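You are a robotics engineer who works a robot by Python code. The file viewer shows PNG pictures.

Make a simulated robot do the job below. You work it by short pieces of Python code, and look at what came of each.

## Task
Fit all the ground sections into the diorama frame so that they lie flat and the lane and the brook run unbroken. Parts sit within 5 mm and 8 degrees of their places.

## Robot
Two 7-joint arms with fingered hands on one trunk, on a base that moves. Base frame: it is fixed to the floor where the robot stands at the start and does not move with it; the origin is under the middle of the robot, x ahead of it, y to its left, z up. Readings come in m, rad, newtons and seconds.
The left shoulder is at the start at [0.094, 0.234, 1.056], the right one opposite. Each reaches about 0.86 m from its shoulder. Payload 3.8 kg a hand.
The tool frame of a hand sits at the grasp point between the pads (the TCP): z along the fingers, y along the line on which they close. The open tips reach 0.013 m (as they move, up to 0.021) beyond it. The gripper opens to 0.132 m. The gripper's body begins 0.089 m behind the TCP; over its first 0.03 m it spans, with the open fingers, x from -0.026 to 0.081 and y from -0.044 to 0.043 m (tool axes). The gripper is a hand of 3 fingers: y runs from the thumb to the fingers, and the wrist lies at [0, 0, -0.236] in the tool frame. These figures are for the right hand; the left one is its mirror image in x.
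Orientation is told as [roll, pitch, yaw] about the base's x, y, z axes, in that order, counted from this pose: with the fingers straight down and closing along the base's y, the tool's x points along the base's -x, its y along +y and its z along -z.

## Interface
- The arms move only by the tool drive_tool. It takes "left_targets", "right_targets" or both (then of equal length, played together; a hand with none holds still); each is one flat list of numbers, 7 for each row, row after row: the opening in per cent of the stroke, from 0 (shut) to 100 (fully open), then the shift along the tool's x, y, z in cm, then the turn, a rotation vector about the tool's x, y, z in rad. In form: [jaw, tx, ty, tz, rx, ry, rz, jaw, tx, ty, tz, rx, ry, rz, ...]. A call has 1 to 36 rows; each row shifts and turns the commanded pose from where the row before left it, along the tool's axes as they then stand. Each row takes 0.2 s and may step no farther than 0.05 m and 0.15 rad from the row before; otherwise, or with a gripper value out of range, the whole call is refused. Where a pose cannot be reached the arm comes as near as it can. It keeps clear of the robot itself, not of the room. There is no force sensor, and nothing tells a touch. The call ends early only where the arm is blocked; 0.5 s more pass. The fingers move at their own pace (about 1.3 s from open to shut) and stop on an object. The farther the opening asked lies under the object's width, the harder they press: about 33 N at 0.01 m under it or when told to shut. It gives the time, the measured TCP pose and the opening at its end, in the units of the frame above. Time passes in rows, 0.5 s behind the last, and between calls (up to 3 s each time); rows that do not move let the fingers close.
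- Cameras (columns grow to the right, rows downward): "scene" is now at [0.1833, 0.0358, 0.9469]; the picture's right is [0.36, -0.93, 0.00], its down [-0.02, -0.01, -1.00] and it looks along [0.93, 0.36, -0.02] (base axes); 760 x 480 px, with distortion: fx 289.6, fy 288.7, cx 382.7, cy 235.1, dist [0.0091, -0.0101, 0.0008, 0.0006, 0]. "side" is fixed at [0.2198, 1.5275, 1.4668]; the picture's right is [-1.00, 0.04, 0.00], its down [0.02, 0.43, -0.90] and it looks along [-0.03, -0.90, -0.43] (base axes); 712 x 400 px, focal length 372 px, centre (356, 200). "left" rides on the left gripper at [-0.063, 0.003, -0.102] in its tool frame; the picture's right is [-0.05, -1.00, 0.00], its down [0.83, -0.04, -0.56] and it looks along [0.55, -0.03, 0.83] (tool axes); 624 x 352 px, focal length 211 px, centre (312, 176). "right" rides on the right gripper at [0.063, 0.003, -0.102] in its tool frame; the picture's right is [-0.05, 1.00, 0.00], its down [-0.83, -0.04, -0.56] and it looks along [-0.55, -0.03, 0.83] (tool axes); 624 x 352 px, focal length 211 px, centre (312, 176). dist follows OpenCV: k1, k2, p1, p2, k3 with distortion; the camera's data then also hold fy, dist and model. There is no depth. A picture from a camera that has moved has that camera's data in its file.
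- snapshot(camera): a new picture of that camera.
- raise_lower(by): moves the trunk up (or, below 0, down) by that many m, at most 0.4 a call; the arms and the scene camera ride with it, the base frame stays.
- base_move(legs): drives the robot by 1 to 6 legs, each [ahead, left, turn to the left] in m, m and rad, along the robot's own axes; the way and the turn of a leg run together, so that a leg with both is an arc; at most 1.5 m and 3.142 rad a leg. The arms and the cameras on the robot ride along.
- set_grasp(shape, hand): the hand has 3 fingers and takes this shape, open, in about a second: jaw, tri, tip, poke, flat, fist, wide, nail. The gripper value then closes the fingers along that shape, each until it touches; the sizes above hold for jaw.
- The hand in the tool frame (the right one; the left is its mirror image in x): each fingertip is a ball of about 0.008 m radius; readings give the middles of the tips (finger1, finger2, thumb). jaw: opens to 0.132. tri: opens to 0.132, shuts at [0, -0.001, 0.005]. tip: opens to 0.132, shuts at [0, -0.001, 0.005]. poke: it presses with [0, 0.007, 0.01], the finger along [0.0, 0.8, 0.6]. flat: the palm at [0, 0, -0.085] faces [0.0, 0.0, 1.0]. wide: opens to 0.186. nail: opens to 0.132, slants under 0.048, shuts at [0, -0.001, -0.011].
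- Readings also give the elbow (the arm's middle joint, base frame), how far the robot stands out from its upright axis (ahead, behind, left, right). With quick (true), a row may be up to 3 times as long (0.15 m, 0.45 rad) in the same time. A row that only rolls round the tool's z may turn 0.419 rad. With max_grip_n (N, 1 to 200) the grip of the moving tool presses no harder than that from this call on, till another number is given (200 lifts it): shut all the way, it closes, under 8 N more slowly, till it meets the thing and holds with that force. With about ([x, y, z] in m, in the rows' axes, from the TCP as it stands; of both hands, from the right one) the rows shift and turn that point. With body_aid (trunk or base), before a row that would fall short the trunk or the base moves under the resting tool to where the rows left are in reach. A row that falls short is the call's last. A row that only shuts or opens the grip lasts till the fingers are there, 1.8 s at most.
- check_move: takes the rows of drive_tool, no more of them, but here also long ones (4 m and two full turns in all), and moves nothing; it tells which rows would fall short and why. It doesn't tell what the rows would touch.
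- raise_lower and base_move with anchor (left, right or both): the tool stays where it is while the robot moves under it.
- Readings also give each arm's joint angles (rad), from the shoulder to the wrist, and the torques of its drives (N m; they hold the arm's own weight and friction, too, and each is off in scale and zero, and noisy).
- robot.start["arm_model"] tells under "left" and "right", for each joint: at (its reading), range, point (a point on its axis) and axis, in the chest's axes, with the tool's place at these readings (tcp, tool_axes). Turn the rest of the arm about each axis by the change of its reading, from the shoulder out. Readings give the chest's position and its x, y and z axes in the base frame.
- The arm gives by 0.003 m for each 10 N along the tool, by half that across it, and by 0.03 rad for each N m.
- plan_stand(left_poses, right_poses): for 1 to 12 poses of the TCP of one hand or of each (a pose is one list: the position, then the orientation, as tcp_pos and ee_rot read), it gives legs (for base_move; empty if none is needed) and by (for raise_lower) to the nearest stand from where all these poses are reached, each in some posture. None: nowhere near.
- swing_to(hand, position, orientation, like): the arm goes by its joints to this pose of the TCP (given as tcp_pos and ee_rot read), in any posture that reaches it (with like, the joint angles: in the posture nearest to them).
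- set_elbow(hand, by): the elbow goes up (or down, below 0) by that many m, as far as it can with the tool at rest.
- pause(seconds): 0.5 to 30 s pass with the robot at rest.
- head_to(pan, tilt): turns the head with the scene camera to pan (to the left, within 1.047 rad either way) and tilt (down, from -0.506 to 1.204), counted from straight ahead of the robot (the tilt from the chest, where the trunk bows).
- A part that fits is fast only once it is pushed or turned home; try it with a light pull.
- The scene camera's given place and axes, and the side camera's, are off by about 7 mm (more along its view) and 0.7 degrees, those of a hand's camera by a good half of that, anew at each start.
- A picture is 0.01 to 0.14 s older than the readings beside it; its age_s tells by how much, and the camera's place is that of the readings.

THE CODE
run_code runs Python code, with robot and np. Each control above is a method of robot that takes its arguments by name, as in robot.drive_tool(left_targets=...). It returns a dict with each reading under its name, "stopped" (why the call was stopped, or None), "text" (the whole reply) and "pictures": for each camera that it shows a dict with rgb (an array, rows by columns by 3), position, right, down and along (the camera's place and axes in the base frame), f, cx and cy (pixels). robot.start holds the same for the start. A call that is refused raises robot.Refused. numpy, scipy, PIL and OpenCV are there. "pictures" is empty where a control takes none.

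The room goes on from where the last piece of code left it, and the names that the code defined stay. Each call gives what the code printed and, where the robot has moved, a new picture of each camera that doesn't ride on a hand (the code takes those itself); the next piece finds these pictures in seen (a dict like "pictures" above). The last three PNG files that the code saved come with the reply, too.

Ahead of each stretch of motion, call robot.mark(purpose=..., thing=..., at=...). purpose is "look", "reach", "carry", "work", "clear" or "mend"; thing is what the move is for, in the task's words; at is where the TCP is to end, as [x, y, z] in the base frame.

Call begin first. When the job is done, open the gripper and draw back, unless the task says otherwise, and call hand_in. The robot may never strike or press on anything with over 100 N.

Request:
begin()

```text
The code runs in /workdir/runs/start0.
time_s: 0.0
left_tcp_pos: [0.3761, 0.3307, 1.0603]
left_ee_rot: [0.0, 0.0, 0.0]
left_opening: 0.1318
left_shape: jaw
left_fingertips: [[-0.0117, 0.0744, 0.0047], [0.0115, 0.0735, 0.0045], [-0.0003, -0.0747, 0.0037]]
left_joint angles: [2.059, 1.761, -0.848, 2.011, -1.012, 2.011, -0.653]
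left_joint torques: [6.84, 1.65, 5.17, -2.0, 0.0, -0.01, -0.01]
left_elbow: [0.1957, 0.5225, 1.152]
right_tcp_pos: [0.3693, -0.0369, 1.0603]
right_ee_rot: [0.001, 0.0, -0.002]
right_opening: 0.1318
right_shape: jaw
right_fingertips: [[0.0122, 0.0741, 0.005], [-0.0121, 0.0745, 0.0056], [0.0006, -0.0749, 0.0034]]
right_joint angles: [2.264, 0.799, -0.84, 1.881, 2.04, -2.002, 0.187]
right_joint torques: [10.75, 1.25, 3.75, -2.86, -0.02, -0.18, 0.21]
right_elbow: [0.3917, -0.3015, 1.1618]
trunk travel left (down, up): [-0.35, 0.132]
robot x, y, heading: [0.0022, -0.0011, 0.001]
stands out: [0.463, 0.28, 0.593, 0.369]
chest position: [0.0462, -0.0007, 1.0499]
chest axes: [[0.874, 0.0, -0.4859], [0.0, 1.0, 0.0], [0.4859, 0.0, 0.874]]
head pan, tilt: [0.37, 0.021]
at 0 s; pictures: scene, side
```

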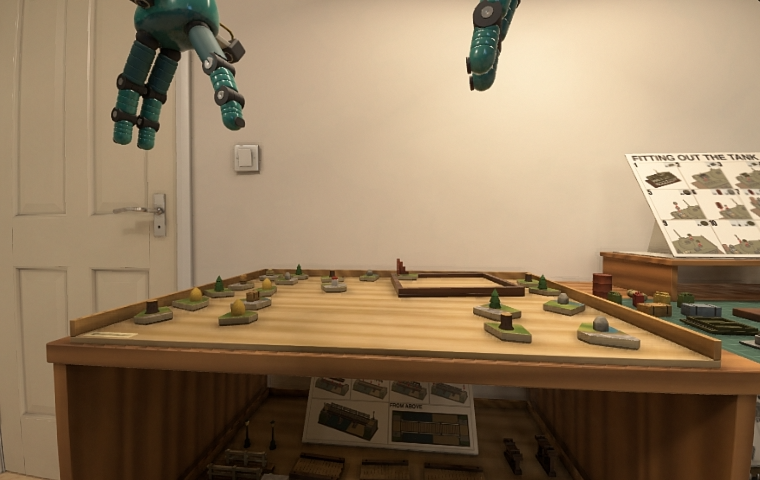

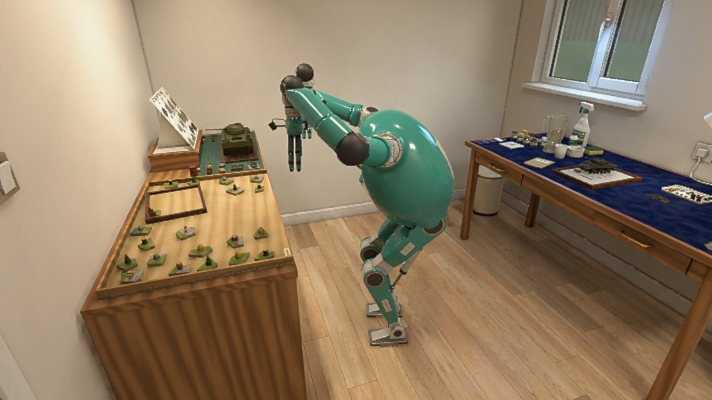

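```python
import numpy as np, cv2
from PIL import Image
print(robot.start.keys())
for k,v in robot.start.items():
    if k not in('pictures','text'): print(k,v)
for k,p in robot.start['pictures'].items():
    print(k,{a:b for a,b in p.items() if a!='rgb'})
def save(p,name,scale=2,crop=None):
    im=p['rgb'] if isinstance(p,dict) else p
    if crop: im=im[crop[1]:crop[3],crop[0]:crop[2]]
    im=cv2.resize(np.ascontiguousarray(im),None,fx=scale,fy=scale,interpolation=cv2.INTER_CUBIC)
    Image.fromarray(im).save(name)
rl=robot.snapshot(camera='left'); rr=robot.snapshot(camera='right')
print(rl['text']); print(rr['text'])
save(rl['pictures']['left'],'l.png'); save(rr['pictures']['right'],'r.png')
save(robot.start['pictures']['side'],'s.png',5,(70,130,330,320))
```

```text
dict_keys(['stopped', 'text', 'time_s', 'left_tcp_pos', 'left_ee_rot', 'left_opening', 'left_shape', 'left_fingertips', 'left_joint angles', 'left_joint torques', 'left_elbow', 'right_tcp_pos', 'right_ee_rot', 'right_opening', 'right_shape', 'right_fingertips', 'right_joint angles', 'right_joint torques', 'right_elbow', 'trunk travel left (down, up)', 'robot x, y, heading', 'stands out', 'chest position', 'chest axes', 'head pan, tilt', 'pictures', 'arm_model'])
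stopped None
time_s 0.0
left_tcp_pos [0.3761, 0.3307, 1.0603]
left_ee_rot [0.0, 0.0, 0.0]
left_opening 0.1318
left_shape jaw
left_fingertips [[-0.0117, 0.0744, 0.0047], [0.0115, 0.0735, 0.0045], [-0.0003, -0.0747, 0.0037]]
left_joint angles [2.059, 1.761, -0.848, 2.011, -1.012, 2.011, -0.653]
left_joint torques [6.84, 1.65, 5.17, -2.0, 0.0, -0.01, -0.01]
left_elbow [0.1957, 0.5225, 1.152]
right_tcp_pos [0.3693, -0.0369, 1.0603]
right_ee_rot [0.001, 0.0, -0.002]
right_opening 0.1318
right_shape jaw
right_fingertips [[0.0122, 0.0741, 0.005], [-0.0121, 0.0745, 0.0056], [0.0006, -0.0749, 0.0034]]
right_joint angles [2.264, 0.799, -0.84, 1.881, 2.04, -2.002, 0.187]
right_joint torques [10.75, 1.25, 3.75, -2.86, -0.02, -0.18, 0.21]
right_elbow [0.3917, -0.3015, 1.1618]
trunk travel left (down, up) [-0.35, 0.132]
robot x, y, heading [0.0022, -0.0011, 0.001]
stands out [0.463, 0.28, 0.593, 0.369]
chest position [0.0462, -0.0007, 1.0499]
chest axes [[0.874, 0.0, -0.4859], [0.0, 1.0, 0.0], [0.4859, 0.0, 0.874]]
head pan, tilt [0.37, 0.021]
arm_model {'left': {'at': [2.05931, 1.76069, -0.8491, 2.00992, -1.01299, 2.00992, -0.6531], 'range': [[-1.15192, 2.96706], [-0.40143, 2.56563], [-2.56563, 2.56563], [0.03491, 2.51327], [-2.86234, 2.86234], [-2.00713, 2.00713], [-3.00197, 3.00197]], 'point': [[0.02, 0.1739, 0.0], [0.038, 0.2341, 0.0286], [0.0474, 0.3244, 0.0618], [0.0796, 0.5248, 0.1649], [0.1127, 0.4769, 0.2458], [0.1683, 0.3316, 0.3752], [0.195, 0.3316, 0.3272]], 'axis': [[0.0, -0.9553, -0.2955], [-0.4693, -0.261, 0.8436], [-0.097, -0.9343, -0.343], [0.9322, 0.0355, -0.3603], [-0.2745, 0.7183, -0.6393], [0.6937, 0.6083, 0.3856], [-0.486, 0.0003, 0.874]], 'slides': [False, False, False, False, False, False, False], 'tcp': [0.2831, 0.3315, 0.1687], 'tool_axes': [[-0.874, -0.0008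, -0.486], [-0.0006, 1.0, -0.0006], [0.486, -0.0003, -0.874]]}, 'right': {'at': [2.26334, 0.79954, -0.8402, 1.88112, 2.04012, -2.00207, 0.18745], 'range': [[-1.15192, 2.96706], [-0.40143, 2.56563], [-2.56563, 2.56563], [0.03491, 2.51327], [-2.86234, 2.86234], [-2.00713, 2.00713], [-3.00197, 3.00197]], 'point': [[0.02, -0.1739, 0.0], [0.0357, -0.233, 0.0319], [0.101, -0.2613, 0.0974], [0.249, -0.3022, 0.2654], [0.2333, -0.2179, 0.3162], [0.1624, -0.0372, 0.3736], [0.1891, -0.0372, 0.3255]], 'axis': [[0.0, -0.9553, 0.2955], [0.6384, -0.2275, -0.7353], [0.6756, -0.2921, 0.6769], [-0.7215, -0.4505, 0.5257], [-0.3505, 0.8925, 0.2838], [0.8588, 0.1855, 0.4775], [0.4859, 0.0005, -0.874]], 'slides': [False, False, False, False, False, False, False], 'tcp': [0.2772, -0.0371, 0.167], 'tool_axes': [[-0.874, 0.0009, -0.4859], [0.0006, 1.0, 0.0008], [0.4859, 0.0005, -0.874]]}}
scene {'position': array([0.1833, 0.0358, 0.9469]), 'right': array([ 0.3624, -0.932 ,  0.    ]), 'down': array([-0.0194, -0.0076, -0.9998]), 'along': array([ 0.9318,  0.3623, -0.0209]), 'f': 289.6, 'cx': 382.7, 'cy': 235.1, 'fy': 288.7, 'dist': array([ 0.0091, -0.0101,  0.0008,  0.0006,  0.    ]), 'model': 'radial', 'age_s': 0.021}
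right {'position': array([ 0.3073, -0.0336,  1.1622]), 'right': array([5.370e-02, 9.986e-01, 4.000e-04]), 'down': array([ 0.8313, -0.0449,  0.554 ]), 'along': array([ 0.5533, -0.0294, -0.8325]), 'f': 210.9, 'cx': 312.0, 'cy': 176.0, 'age_s': 0.019}
left {'position': array([0.4372, 0.3349, 1.1612]), 'right': array([ 0.0524, -0.9986, -0.0013]), 'down': array([-0.8301, -0.0442,  0.556 ]), 'along': array([-0.5553, -0.028 , -0.8312]), 'f': 210.9, 'cx': 312.0, 'cy': 176.0, 'age_s': 0.04}
side {'position': array([0.2198, 1.5275, 1.4668]), 'right': array([-0.9993,  0.0371,  0.    ]), 'down': array([ 0.016 ,  0.4322, -0.9017]), 'along': array([-0.0334, -0.901 , -0.4325]), 'f': 371.6, 'cx': 356.0, 'cy': 200.0, 'age_s': 0.014}
taken
taken
at 0 s; pictures: l.png, r.png, s.png
```

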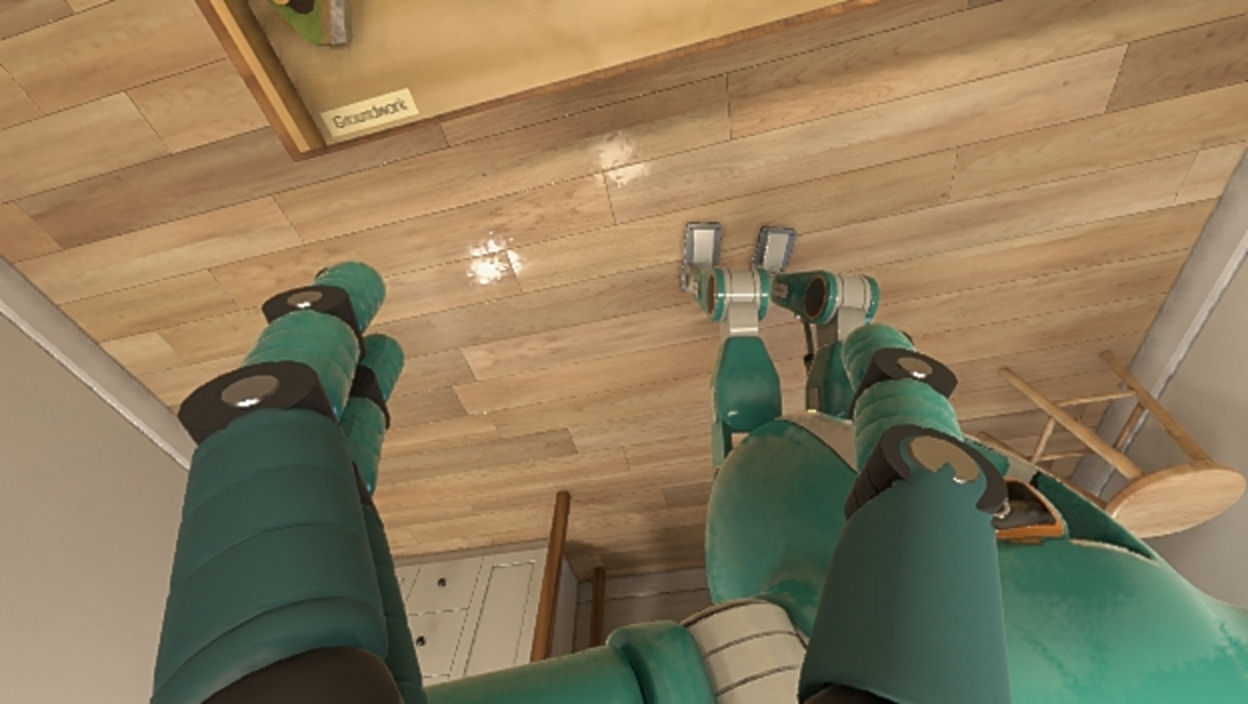

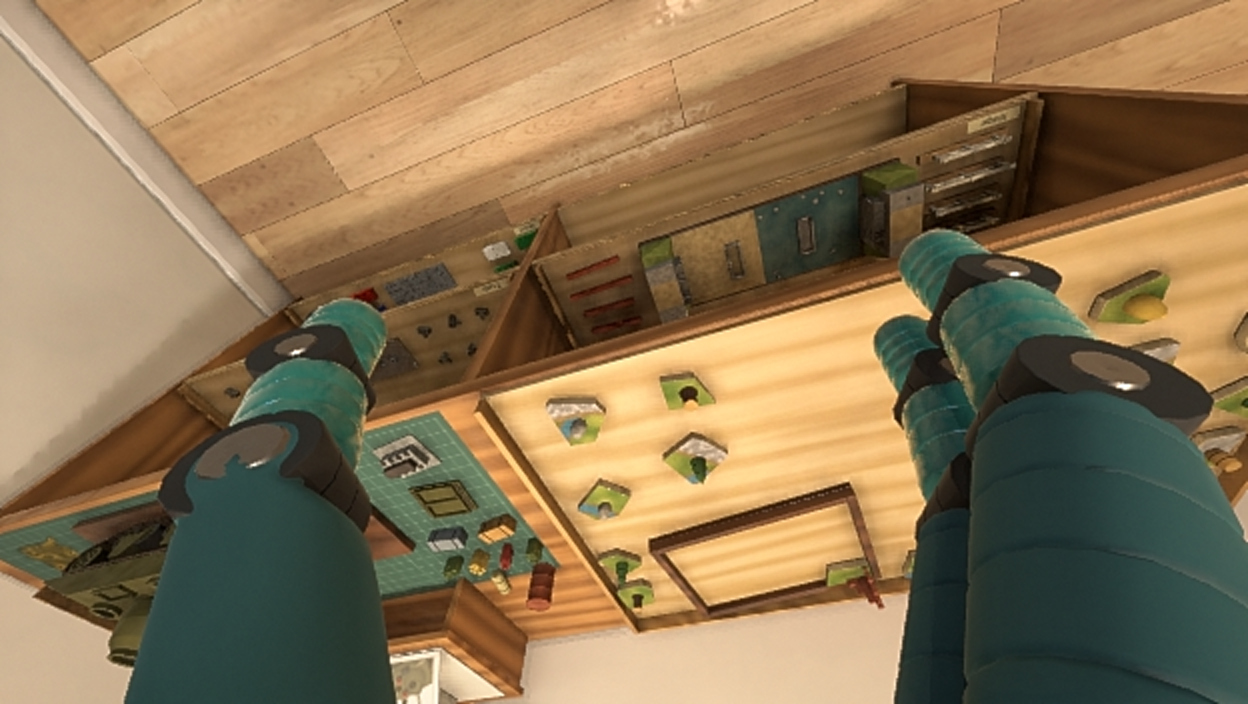

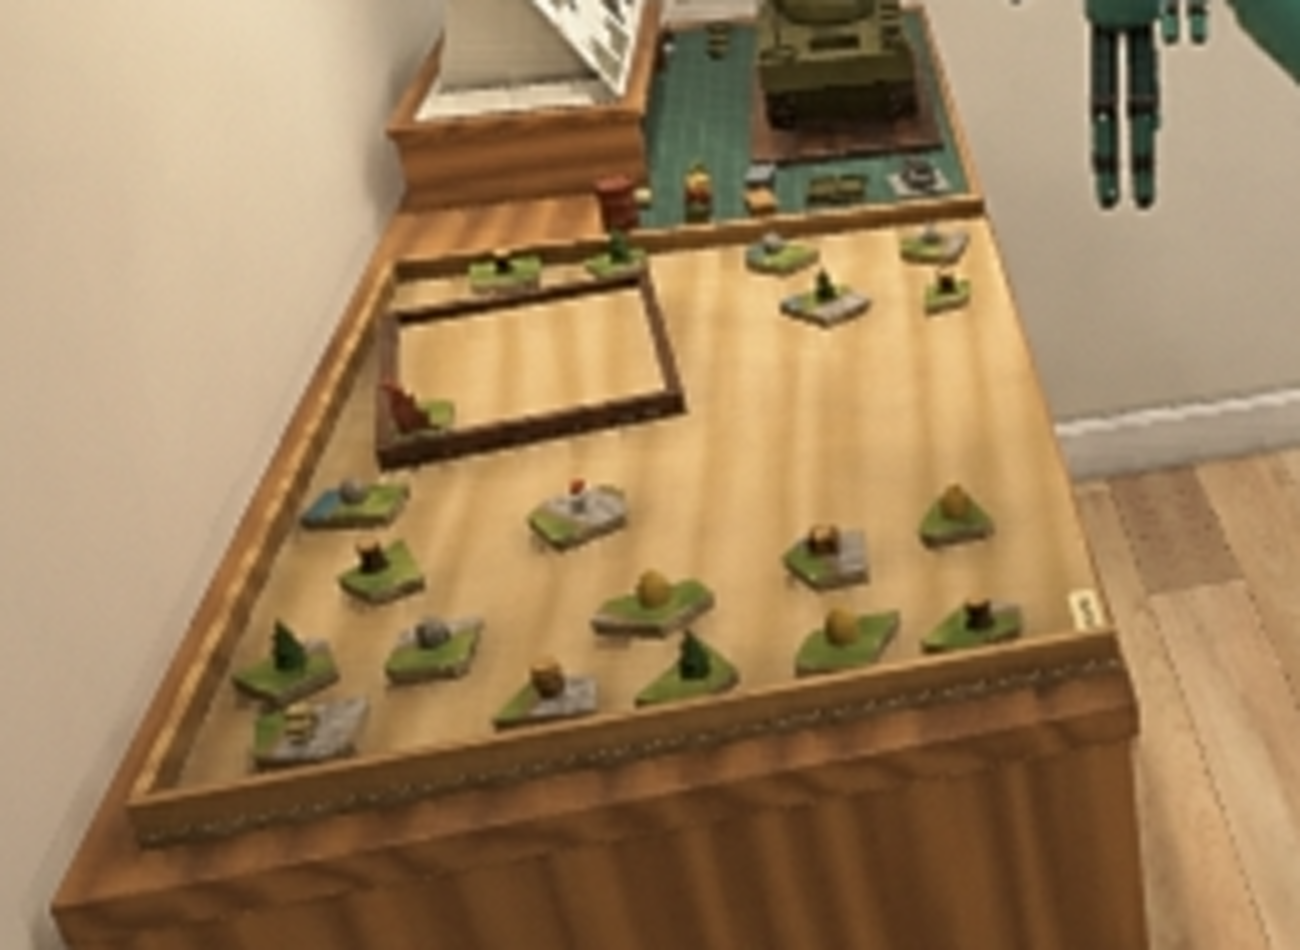

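```python
def ray(p,uv):
    uv=np.atleast_2d(np.array(uv,float))
    f=p['f']; fy=p.get('fy',f)
    if 'dist' in p:
        K=np.array([[f,0,p['cx']],[0,fy,p['cy']],[0,0,1]])
        n=cv2.undistortPoints(uv.reshape(-1,1,2),K,np.array(p['dist'])).reshape(-1,2)
    else:
        n=np.stack([(uv[:,0]-p['cx'])/f,(uv[:,1]-p['cy'])/fy],1)
    d=n[:,:1]*p['right']+n[:,1:]*p['down']+p['along']
    return d/np.linalg.norm(d,axis=1,keepdims=True)
def onz(p,uv,z):
    d=ray(p,uv); t=(z-p['position'][2])/d[:,2]
    return p['position']+d*t[:,None]
def proj(p,X):
    X=np.atleast_2d(X)-p['position']
    z=X@p['along']; x=X@p['right']/z; y=X@p['down']/z
    f=p['f']; fy=p.get('fy',f)
    if 'dist' in p:
        k1,k2,p1,p2,k3=p['dist']; r2=x*x+y*y; k=1+k1*r2+k2*r2*r2+k3*r2**3
        x,y=x*k+2*p1*x*y+p2*(r2+2*x*x), y*k+p1*(r2+2*y*y)+2*p2*x*y
    return np.stack([x*f+p['cx'],y*fy+p['cy']],1)
def tri(obs):
    A=np.zeros((3,3));b=np.zeros(3)
    for p,uv in obs:
        d=ray(p,uv)[0]; M=np.eye(3)-np.outer(d,d); A+=M; b+=M@p['position']
    X=np.linalg.solve(A,b)
    return X,[np.round(proj(p,X)[0]-np.array(uv),1) for p,uv in obs]
S0=robot.start['pictures']['scene']; D0=robot.start['pictures']['side']; L0=rl['pictures']['left']; R0=rr['pictures']['right']
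sd=lambda u,v:(70+u/5,130+v/5)
print('tray front-left',tri([(S0,(72,336)),(L0,(303/2,153/2)),(D0,sd(1117,660))]))
print('tray front-right',tri([(S0,(720,361)),(R0,(481/2,394/2)),(D0,sd(985,215))]))
print('frame front-left',tri([(S0,(398,291)),(R0,(850/2,487/2)),(D0,sd(683,398))]))
print('frame front-right',tri([(S0,(524,290)),(R0,(651/2,545/2)),(D0,sd(645,275))]))
print('frame back-right',tri([(S0,(487,273)),(R0,(706/2,615/2)),(D0,sd(388,314))]))
print('tray back-right',tri([(S0,(526,273)),(R0,(636/2,630/2)),(D0,sd(392,263))]))
print('tray back-left',tri([(S0,(268,269)),(D0,sd(130,800))]))
save(S0,'sc.png',4,(40,240,400,380));save(S0,'sc2.png',4,(380,240,740,380))
```

```text
tray front-left (array([0.37991871, 0.57388197, 0.80413748]), [array([-13.4,   0.8]), array([ 2.5, -6.3]), array([-1.1, -0.8])])
tray front-right (array([ 0.59667823, -0.19826348,  0.80030761]), [array([10.2,  6.5]), array([4.1, 0.5]), array([-0.4, -1.2])])
frame front-left (array([0.75258846, 0.22487239, 0.81544637]), [array([-0.8,  1.2]), array([-0.3, -0.9]), array([-0.7, -1.1])])
frame front-right (array([ 0.86542311, -0.02276332,  0.81445059]), [array([0.7, 1.3]), array([ 0.8, -1. ]), array([-0.6, -1. ])])
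frame back-right (array([1.05244625, 0.06002663, 0.82031563]), [array([-1. ,  0.7]), array([-0.5, -2.1]), array([-0.9, -1.8])])
tray back-right (array([ 1.09955301, -0.05007757,  0.82022482]), [array([1.7, 0.6]), array([ 1.6, -2. ]), array([-0.8, -1.4])])
tray back-left (array([0.89452678, 0.70013567, 0.81736999]), [array([-0.9,  1.4]), array([-1. , -1.6])])
at 0 s; pictures: sc.png, sc2.png
```

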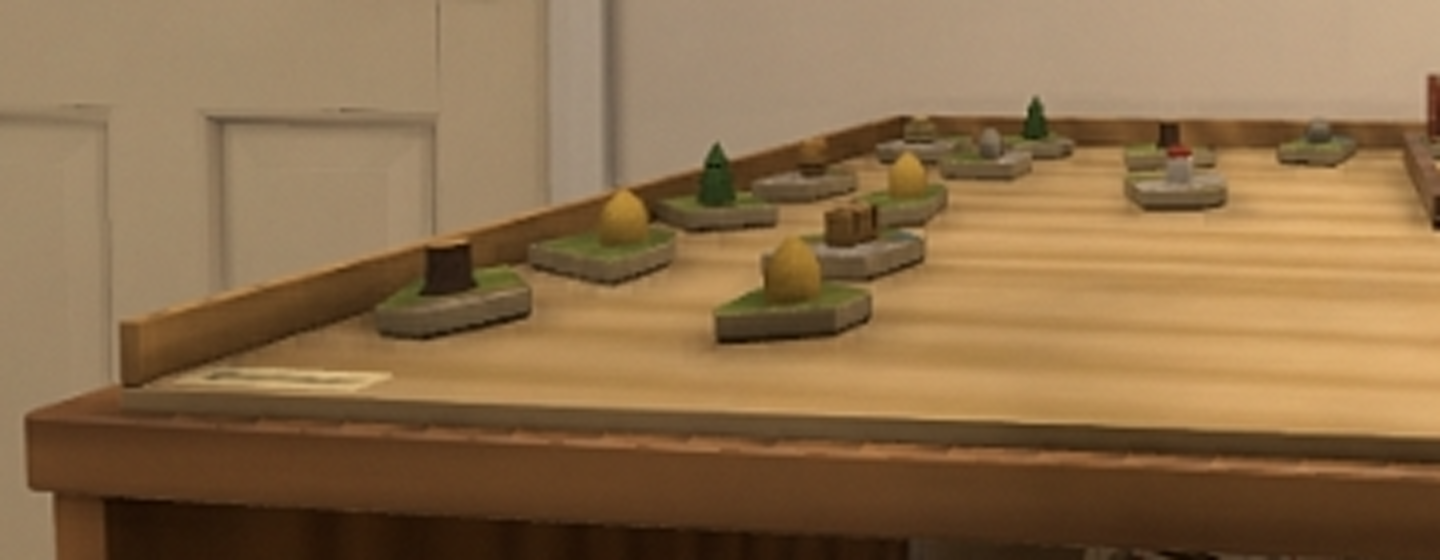

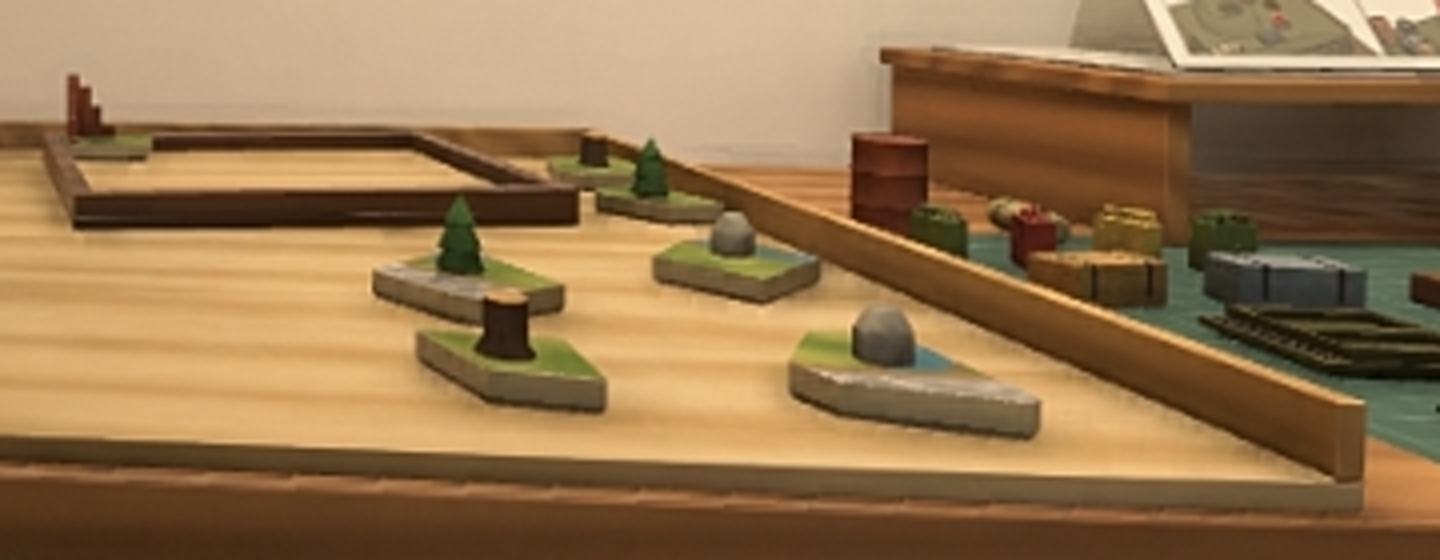

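```python
im=D0['rgb'].copy()
sc=4; crop=(250,40,480,360)
im=cv2.resize(im[crop[1]:crop[3],crop[0]:crop[2]],None,fx=sc,fy=sc,interpolation=cv2.INTER_CUBIC)
for y,col in((0.0,(255,0,0)),):
  for x in np.arange(-0.2,0.41,0.1):
    pts=proj(D0,np.array([[x,y,z] for z in (0,1.3)])); pts=((pts-crop[:2])*sc).astype(int)
    cv2.line(im,tuple(pts[0]),tuple(pts[1]),col,1)
  for z in np.arange(0,1.31,0.2):
    pts=proj(D0,np.array([[x,y,z] for x in (-0.2,0.4)])); pts=((pts-crop[:2])*sc).astype(int)
    cv2.line(im,tuple(pts[0]),tuple(pts[1]),col,1); cv2.putText(im,'%.1f'%z,tuple(pts[1]),0,0.6,(255,255,0),2)
Image.fromarray(im).save('body.png')
side_px=[(350,490),(372,556),(290,648),(298,722),(432,632),(578,495),(546,678),(655,588),(693,657),(823,540),(841,626),(955,500),(978,612),(503,265),(618,248),(770,245),(825,287),(933,238),(947,283)]
P0=np.array([onz(D0,sd(*q),0.825)[0] for q in side_px]); print(P0.round(3))
def ps(**k):
    try:
        r=robot.plan_stand(**k); print(r['text'])
    except Exception as e: print('ERR',e)
fr=[[0.775,0.215],[0.875,0.01],[1.02,0.075],[0.93,0.26]]
ps(left_poses=[[*q,0.83,0,0,0] for q in fr]+[[*P0[i,:2],0.83,0,0,0] for i in (0,3,12,11)])
ps(left_poses=[[*q,0.83,0,0,0] for q in fr])
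ps(right_poses=[[*q,0.83,0,0,0] for q in fr]+[[*P0[i,:2],0.83,0,0,0] for i in (13,17,18)])
```

```text
[[ 0.923  0.386  0.825]
 [ 0.868  0.474  0.825]
 [ 0.867  0.577  0.825]
 [ 0.826  0.651  0.825]
 [ 0.79   0.563  0.825]
 [ 0.764  0.399  0.825]
 [ 0.702  0.614  0.825]
 [ 0.671  0.519  0.825]
 [ 0.623  0.596  0.825]
 [ 0.58   0.465  0.825]
 [ 0.544  0.566  0.825]
 [ 0.504  0.415  0.825]
 [ 0.463  0.554  0.825]
 [ 0.982 -0.013  0.825]
 [ 0.894 -0.049  0.825]
 [ 0.759 -0.051  0.825]
 [ 0.685  0.046  0.825]
 [ 0.615 -0.063  0.825]
 [ 0.582  0.041  0.825]]
legs: None
by: None
legs: [[0.225, 0.0, 0.0], [0.0, 0.0, -1.047]]
by: 0.0
legs: [[0.225, -0.075, 0.0], [0.0, 0.0, 1.047]]
by: -0.2
at 0 s; pictures: scene, side, body.png
```

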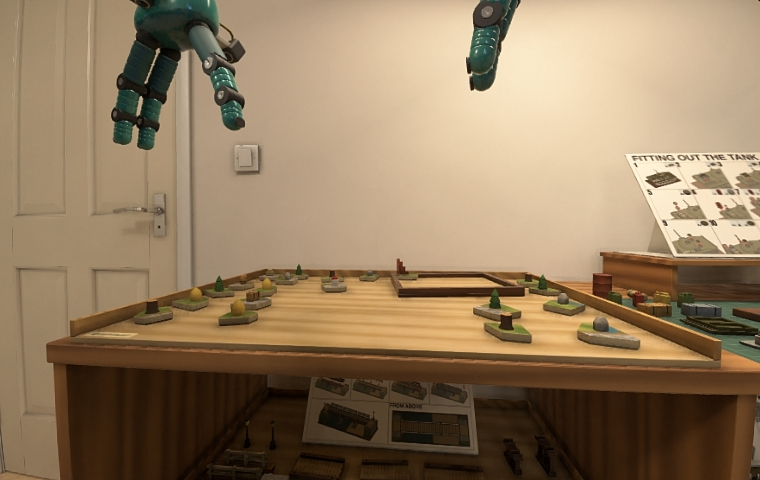

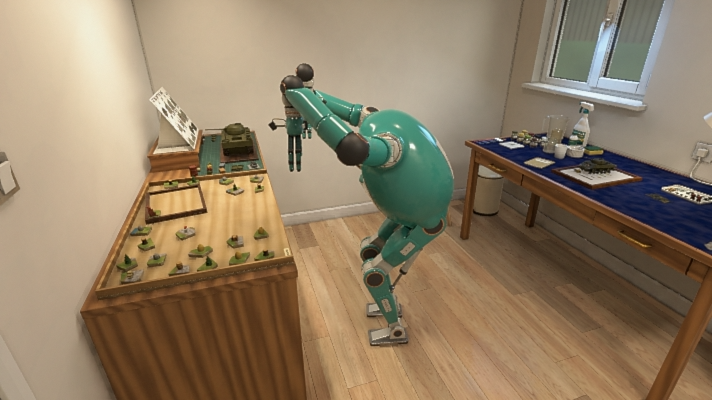

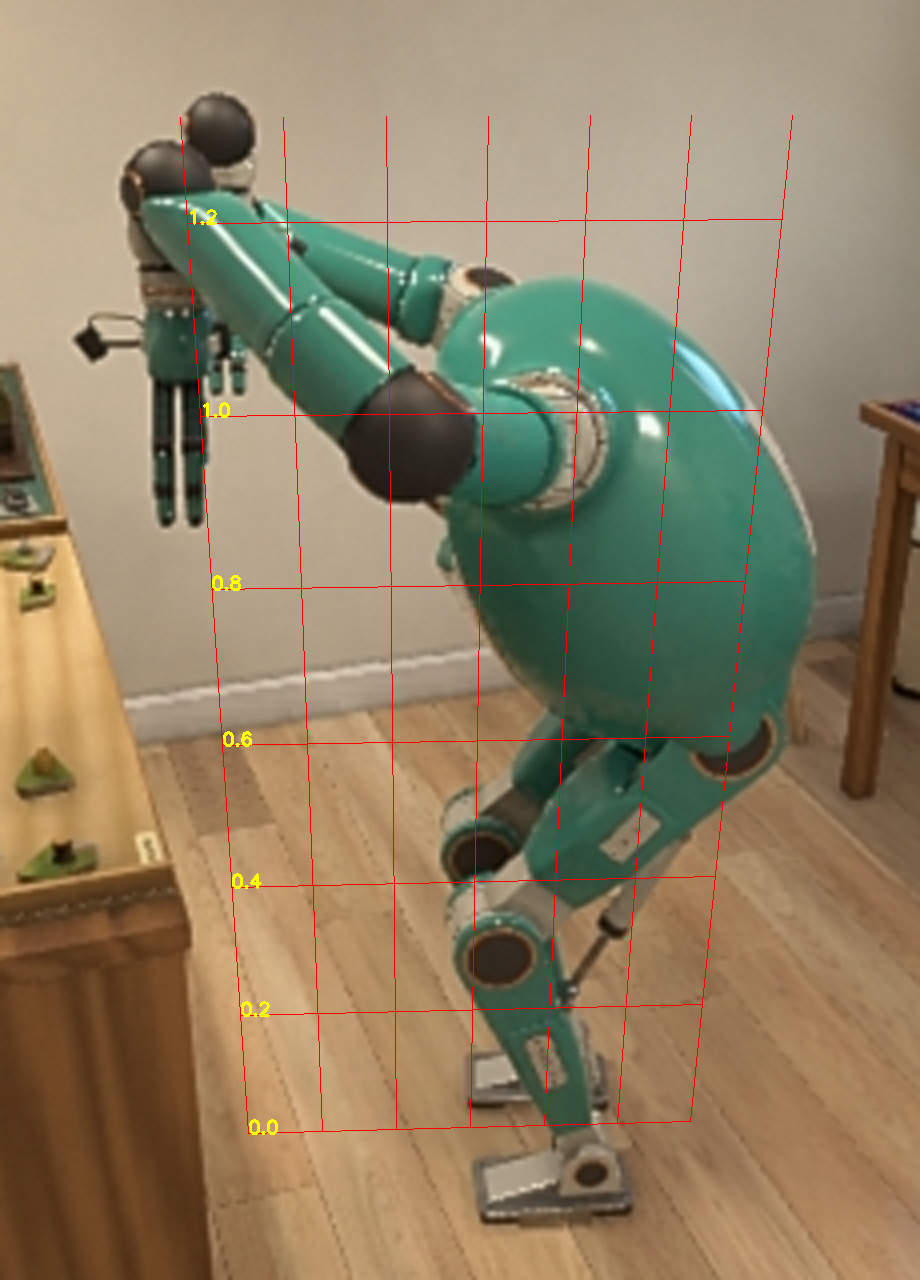

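```python
from scipy.spatial.transform import Rotation as Rot
from scipy.optimize import least_squares
AM=robot.start['arm_model']
def rodr(a,t):
    K=np.array([[0,-a[2],a[1]],[a[2],0,-a[0]],[-a[1],a[0],0]])
    return np.eye(3)+np.sin(t)*K+(1-np.cos(t))*K@K
def fk(side,q,full=False):
    m=AM[side]; R=np.eye(3); t=np.zeros(3); pts=[];axs=[]
    for i in range(7):
        a=np.array(m['axis'][i]); a=a/np.linalg.norm(a); p=np.array(m['point'][i])
        pts.append(R@p+t); axs.append(R@a)
        Ri=rodr(a,q[i]-m['at'][i]); ti=p-Ri@p
        t=R@ti+t; R=R@Ri
    P=R@np.array(m['tcp'])+t; T=R@np.array(m['tool_axes']).T
    return (P,T,np.array(pts),np.array(axs)) if full else (P,T)
RD=np.diag([-1.,1,-1])
def eul2R(e): return Rot.from_euler('xyz',e).as_matrix()@RD
def R2eul(R): return Rot.from_matrix(R@RD).as_euler('xyz')
def Rz(a): return rodr(np.array([0,0,1.]),a)
st=robot.start
Cp=np.array(st['chest position']); CR=np.array(st['chest axes']).T
P,T=fk('left',st['left_joint angles']); print(CR@P+Cp,R2eul(CR@T))
def ik(side,Pc,Tc,q0,it=60,margin=0.05):
    rg=np.array(AM[side]['range']); q=np.array(q0,float)
    for k in range(it):
        P,T,pts,axs=fk(side,q,True)
        e=np.r_[Pc-P,0.3*Rot.from_matrix(Tc@T.T).as_rotvec()]
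        if np.linalg.norm(e)<2e-4: break
        J=np.r_[np.cross(axs,P-pts).T,0.3*axs.T]
        w=np.ones(7)
        for _ in range(2):
            Jw=J*w; dq=w*(Jw.T@np.linalg.solve(Jw@Jw.T+1e-4*np.eye(6),e))
            bad=((q<=rg[:,0]+margin+1e-6)&(dq<0))|((q>=rg[:,1]-margin-1e-6)&(dq>0))
            if not bad.any():break
            w[bad]=0
        dq*=min(1,0.3/np.abs(dq).max())
        q=np.clip(q+dq,rg[:,0]+margin,rg[:,1]-margin)
    return q,np.linalg.norm(e)
TH=0.274; O=np.array([0.488,0.188]); nU=np.array([np.cos(TH),np.sin(TH)]); nV=np.array([-np.sin(TH),np.cos(TH)])
uv2xy=lambda u,v:O+u*nU+v*nV
xy2uv=lambda p:np.stack([(np.array(p)[...,:2]-O)@nU,(np.array(p)[...,:2]-O)@nV],-1)
print(xy2uv(P0).round(3)); print(xy2uv(np.array(fr)).round(3))
tg=np.r_[P0[:,:2],np.array(fr)]
for hd in(-0.5,-0.7,-0.9):
  for v0 in(-0.12,-0.08,-0.04):
    b=uv2xy(-0.245,v0); h=TH+hd; out=[]
    for t in tg:
        Pw=np.r_[t,0.83]; Pb=Rz(-h)@(Pw-np.r_[b,0]); Pc=CR.T@(Pb-Cp)
        q,e=ik('left',Pc,CR.T@RD,st['left_joint angles'])
        out.append(q[3] if e<1e-3 else -e*1000)
    print(hd,v0,np.round(out,1))
```

```text
[0.37510106 0.3308222  1.0598455 ] [ 0.00050588  0.00050613 -0.00024068]
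[[ 0.473  0.073]
 [ 0.443  0.172]
 [ 0.471  0.272]
 [ 0.45   0.355]
 [ 0.392  0.28 ]
 [ 0.322  0.128]
 [ 0.322  0.352]
 [ 0.266  0.269]
 [ 0.241  0.356]
 [ 0.164  0.241]
 [ 0.156  0.349]
 [ 0.076  0.215]
 [ 0.075  0.359]
 [ 0.421 -0.327]
 [ 0.327 -0.338]
 [ 0.196 -0.304]
 [ 0.151 -0.19 ]
 [ 0.055 -0.276]
 [ 0.051 -0.167]]
[[ 0.284 -0.052]
 [ 0.324 -0.276]
 [ 0.482 -0.253]
 [ 0.445 -0.05 ]]
-0.5 -0.12 [  1.3   1.4   1.    0.8   1.5   2.    1.5   2.    1.8 -48.7 -85.8 -88.7
 -67.9   0.8   1.3   1.8   2.3   2.2 -30.5   2.1   1.5   0.6   1.4]
-0.5 -0.08 [   1.3    1.5    1.1    1.     1.5    2.     1.7    2.1    1.9  -34.6
  -65.5  -83.9 -103.1    0.2    1.1    1.7    2.2    2.1    2.4    2.1
    1.4   -5.4    1.4]
-0.5 -0.04 [  1.3   1.5   1.2   1.1   1.6   2.    1.8   2.1   2.  -16.6 -55.2 -86.6
 -91.2 -27.4   0.8   1.5   2.1   1.9   2.3   2.    1.2 -25.3   1.3]
-0.7 -0.12 [  1.5   1.5   1.1   0.8   1.5   2.1   1.5 -31.1 -15.5 -77.1 -60.6 -96.9
   2.1   1.2   1.5   2.    2.5   2.4 -64.7   2.3   1.7   1.1   1.6]
-0.7 -0.08 [   1.5    1.6    1.2    1.     1.6    2.1    1.7  -38.3  -25.1  -96.5
  -66.7 -104.2    2.3    1.     1.4    1.9    2.4    2.2  -38.4    2.3
    1.6    0.9    1.6]
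-0.7 -0.04 [   1.5    1.6    1.3    1.2    1.7    2.1    1.8  -32.9  -82.7  -81.5
  -76.4 -122.    -9.9    0.7    1.2    1.8    2.3    2.1   -2.2    2.2
    1.5    0.7    1.5]
-0.9 -0.12 [   1.5    1.5    1.     0.6    1.4  -44.7  -21.4  -47.7  -64.5    2.3
  -99.8 -102.9    2.     1.4    1.8    2.2  -10.3  -28.5  -74.6    2.4
    1.9    1.3    1.7]
-0.9 -0.08 [   1.6    1.6    1.2    0.9    1.5  -34.   -17.3  -50.2  -61.3  -19.5
  -96.3 -107.2    2.1    1.3    1.6    2.1  -13.2    2.4 -138.2    2.4
    1.8    1.2    1.7]
-0.9 -0.04 [   1.6    1.6    1.3    1.1    1.7  -17.8  -16.6  -55.3  -60.4  -44.5
    2.2 -115.3    2.3    1.1    1.5    2.     2.4    2.3  -46.3    2.3
    1.7    1.1    1.7]
at 0 s; pictures: none, as the robot has not moved
```

```python
def fk4(side,Q):
    # vectorised: wrist point, elbow, forearm axis for joints 1-4
    m=AM[side]; N=len(Q); R=np.tile(np.eye(3),(N,1,1)); t=np.zeros((N,3)); el=None
    for i in range(4):
        a=np.array(m['axis'][i]); a/=np.linalg.norm(a); p=np.array(m['point'][i])
        if i==3: el=R@p+t
        Ri=Rot.from_rotvec(np.outer(Q[:,i]-m['at'][i],a)).as_matrix(); ti=p-Ri@p
        t=np.einsum('nij,nj->ni',R,ti)+t; R=R@Ri
    return R@np.array(m['point'][5])+t, el, -(R@np.array(m['axis'][4]))
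rng=np.random.default_rng(0)
rg=np.array(AM['left']['range']); Q=rng.uniform(rg[:4,0]+.08,rg[:4,1]-.08,(1500000,4))
W,E,F=fk4('left',Q); W=W@CR.T+Cp; E=E@CR.T+Cp; F=F@CR.T
w0,e0,f0=fk4('left',np.array([AM['left']['at'][:4]])); print(w0@CR.T+Cp,e0@CR.T+Cp,f0@CR.T)
ok=(np.abs(W[:,2]-1.08)<0.025)&(np.arccos(-F[:,2])<1.93)&(E[:,2]>0.92)
import matplotlib; matplotlib.use('Agg'); import matplotlib.pyplot as plt
plt.figure(figsize=(9,9)); plt.scatter(W[ok,0],W[ok,1],c=Q[ok,0],s=2); plt.colorbar(); plt.axis('equal'); plt.grid(); plt.savefig('ws.png')
```

```text
[[0.37560388 0.3309     1.29604783]] [[0.19589531 0.5241     1.15534496]] [[ 0.55054887 -0.7183      0.42536865]]
Traceback (most recent call last):
  File "code5", line 16, in <module>
    import matplotlib; matplotlib.use('Agg'); import matplotlib.pyplot as plt
    ^^^^^^^^^^^^^^^^^
ModuleNotFoundError: No module named 'matplotlib'
at 0 s; pictures: none, as the robot has not moved
```

```python
img=np.full((900,900,3),255,np.uint8)
tp=lambda x,y:(int(560-y*600),int(600-x*600))
col=cv2.applyColorMap(((Q[ok,0]+1.15)/4.12*255).astype(np.uint8).reshape(-1,1),cv2.COLORMAP_JET)[:,0,::-1]
for w,c in zip(W[ok],col): cv2.circle(img,tp(w[0],w[1]),2,tuple(int(a) for a in c),-1)
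for g in np.arange(-0.5,0.91,0.1):
    cv2.line(img,tp(g,-1),tp(g,1),(150,150,150),1); cv2.line(img,tp(-1,g),tp(1,g),(150,150,150),1)
    cv2.putText(img,'%.1f'%g,(5,tp(g,0)[1]),0,0.5,(0,0,0),1); cv2.putText(img,'%.1f'%g,(tp(0,g)[0],890),0,0.5,(0,0,0),1)
Image.fromarray(img).save('ws.png')
```

```text
at 0 s; pictures: ws.png
```

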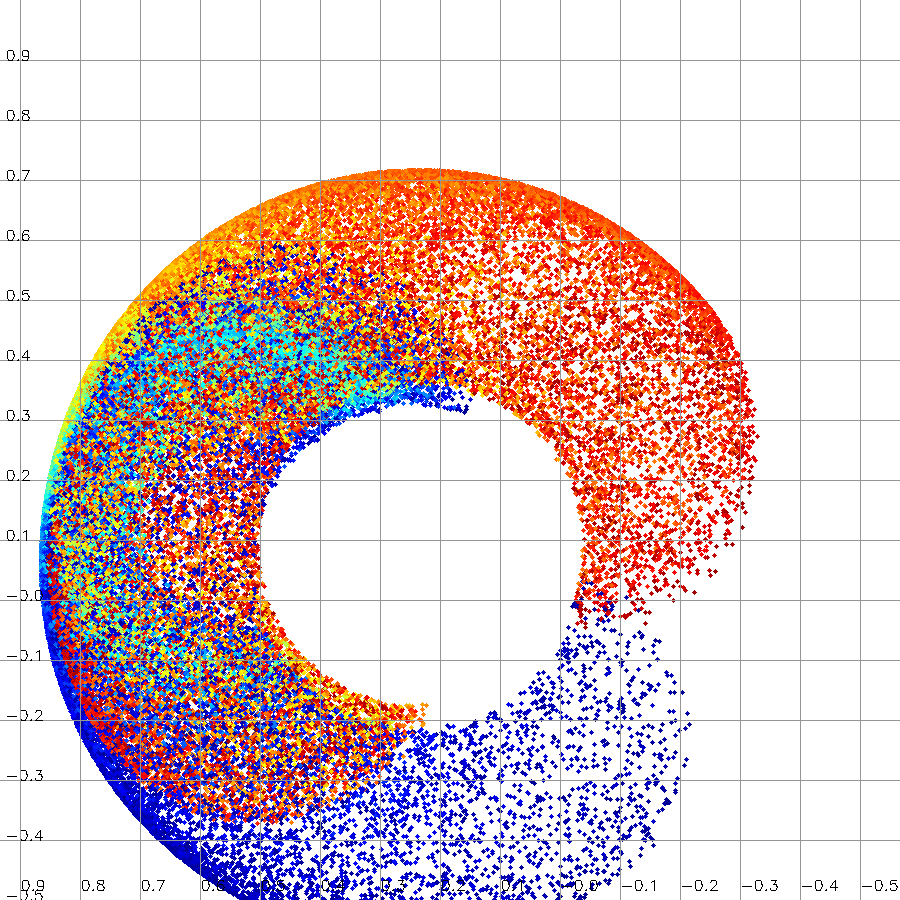

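```python
def ortho(p,z,u0,u1,v0,v1,res,projf=None):
    us=np.arange(u1,u0,-res); vs=np.arange(v1,v0,-res)
    U,V=np.meshgrid(us,vs,indexing='ij')
    X=np.concatenate([O+U[...,None]*nU+V[...,None]*nV,np.full(U.shape+(1,),z)],-1).reshape(-1,3)
    px=proj(p,X).astype(np.float32); px[((X-p['position'])@p['along'])<0.01]=-10
    px=px.reshape(U.shape+(2,))
    return cv2.remap(p['rgb'],px[...,0],px[...,1],cv2.INTER_CUBIC)
def grid(im,u1,v1,res,step=0.1):
    im=im.copy();H,Wd=im.shape[:2]
    for g in np.arange(-1,1,step):
        r=int(round((u1-g)/res)); c=int(round((v1-g)/res))
        if 0<=r<H: cv2.line(im,(0,r),(Wd,r),(0,0,255),1); cv2.putText(im,'%.2f'%g,(2,r-2),0,0.45,(255,0,0),1)
        if 0<=c<Wd: cv2.line(im,(c,0),(c,H),(0,0,255),1); cv2.putText(im,'%.2f'%g,(c+2,12),0,0.45,(255,0,0),1)
    return im
ims=[grid(ortho(p,0.795,-0.15,0.7,-0.5,0.5,0.0014),0.7,0.5,0.0014) for p in (S0,D0,L0,R0)]
Image.fromarray(np.vstack([np.hstack(ims[:2]),np.hstack(ims[2:])])).save('o.png')
```

```text
at 0 s; pictures: o.png
```

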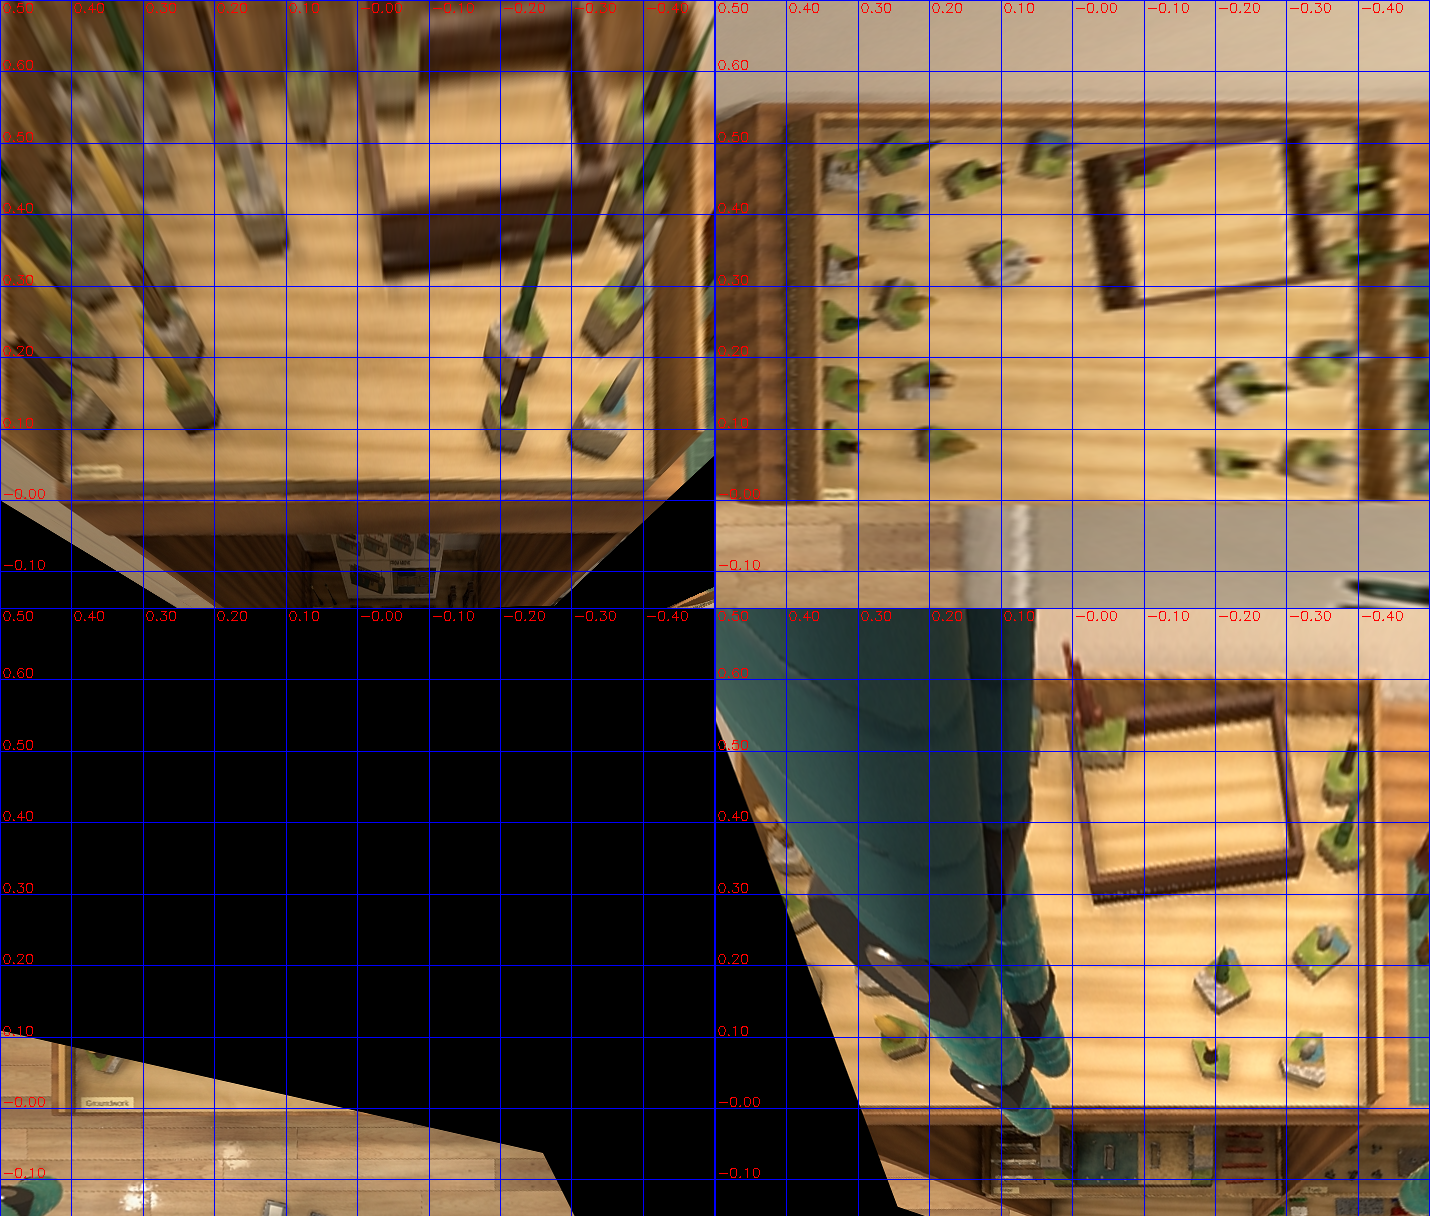

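```python
LAST=[st]
def upd(r):
    LAST[0]=r; return r
def base_leg(bxy,h):
    x,y,h0=LAST[0]['robot x, y, heading']
    d=(Rz(-h0)@np.r_[bxy[0]-x,bxy[1]-y,0]); th=h-h0
    k=1 if abs(th)<1e-6 else (th/2)/np.sin(th/2)
    v=k*(Rz(-th/2)@d)
    return [float(v[0]),float(v[1]),float(th)]
b=uv2xy(-0.245,-0.09); h=TH-0.7
leg=base_leg(b,h); print(b,h,leg)
at=np.r_[b,0]+Rz(h)@np.array([0.374,0.332,1.06])
robot.mark(purpose='reach',thing='ground sections',at=[float(a) for a in at])
r=upd(robot.base_move(legs=[leg])); print(r['text'])
robot.mark(purpose='look',thing='diorama frame and ground sections',at=[float(a) for a in r['left_tcp_pos']])
r=upd(robot.head_to(pan=0.8,tilt=0.05)); print(r['text'])
rl=robot.snapshot(camera='left'); rr=robot.snapshot(camera='right')
L1=rl['pictures']['left'];R1=rr['pictures']['right']
save(L1,'l.png'); save(R1,'r.png')
```

```text
[0.27649201 0.03506416] -0.42599999999999993 [0.26248466793772085, 0.09391191209446377, -0.42699999999999994]
time_s: 6.3
left_tcp_pos: [0.7055, 0.2137, 1.058]
left_ee_rot: [0.0, -0.001, -0.367]
left_opening: 0.1318
left_shape: jaw
left_fingertips: [[-0.0117, 0.0744, 0.0047], [0.0115, 0.0735, 0.0045], [-0.0003, -0.0747, 0.0037]]
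left_joint angles: [2.059, 1.761, -0.848, 2.011, -1.012, 2.011, -0.653]
left_joint torques: [6.85, 1.75, 5.21, -1.98, -0.02, -0.03, -0.01]
left_elbow: [0.6071, 0.4551, 1.1571]
right_tcp_pos: [0.5667, -0.1283, 1.0612]
right_ee_rot: [0.001, 0.0, -0.369]
right_opening: 0.1318
right_shape: jaw
right_fingertips: [[0.0122, 0.0741, 0.005], [-0.0121, 0.0745, 0.0056], [0.0006, -0.0749, 0.0034]]
right_joint angles: [2.264, 0.799, -0.84, 1.881, 2.04, -2.002, 0.187]
right_joint torques: [10.99, 1.09, 4.02, -3.18, -0.04, -0.16, 0.16]
right_elbow: [0.4936, -0.3835, 1.161]
trunk travel left (down, up): [-0.35, 0.132]
robot x, y, heading: [0.2347, 0.0402, -0.366]
stands out: [0.463, 0.28, 0.593, 0.369]
chest position: [0.278, 0.0205, 1.0485]
chest axes: [[0.8159, -0.3135, -0.4859], [0.3586, 0.9335, 0.0], [0.4536, -0.1743, 0.874]]
head pan, tilt: [0.37, 0.021]
stopped in leg 1: the robot was blocked (the scanner: something stands in the base's way); the commanded pose is now the measured one
time_s: 7.5
left_tcp_pos: [0.7055, 0.2137, 1.058]
left_ee_rot: [0.0, -0.001, -0.367]
left_opening: 0.1318
left_shape: jaw
left_fingertips: [[-0.0117, 0.0744, 0.0047], [0.0115, 0.0735, 0.0045], [-0.0003, -0.0747, 0.0037]]
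left_joint angles: [2.059, 1.761, -0.848, 2.011, -1.012, 2.011, -0.653]
left_joint torques: [6.85, 1.72, 5.27, -1.95, -0.02, 0.0, -0.02]
left_elbow: [0.6071, 0.4551, 1.1571]
right_tcp_pos: [0.5667, -0.1283, 1.0612]
right_ee_rot: [0.001, 0.0, -0.369]
right_opening: 0.1318
right_shape: jaw
right_fingertips: [[0.0122, 0.0741, 0.005], [-0.0121, 0.0745, 0.0056], [0.0006, -0.0749, 0.0034]]
right_joint angles: [2.264, 0.799, -0.84, 1.881, 2.04, -2.002, 0.187]
right_joint torques: [10.73, 1.22, 4.0, -2.97, -0.01, -0.16, 0.18]
right_elbow: [0.4936, -0.3835, 1.161]
trunk travel left (down, up): [-0.35, 0.132]
robot x, y, heading: [0.2347, 0.0402, -0.366]
stands out: [0.463, 0.28, 0.593, 0.369]
chest position: [0.278, 0.0205, 1.0485]
chest axes: [[0.8159, -0.3135, -0.4859], [0.3586, 0.9335, 0.0], [0.4536, -0.1743, 0.874]]
head pan, tilt: [0.599, 0.049]
cut short: leg 1
at 8 s; pictures: scene, side, l.png, r.png
```

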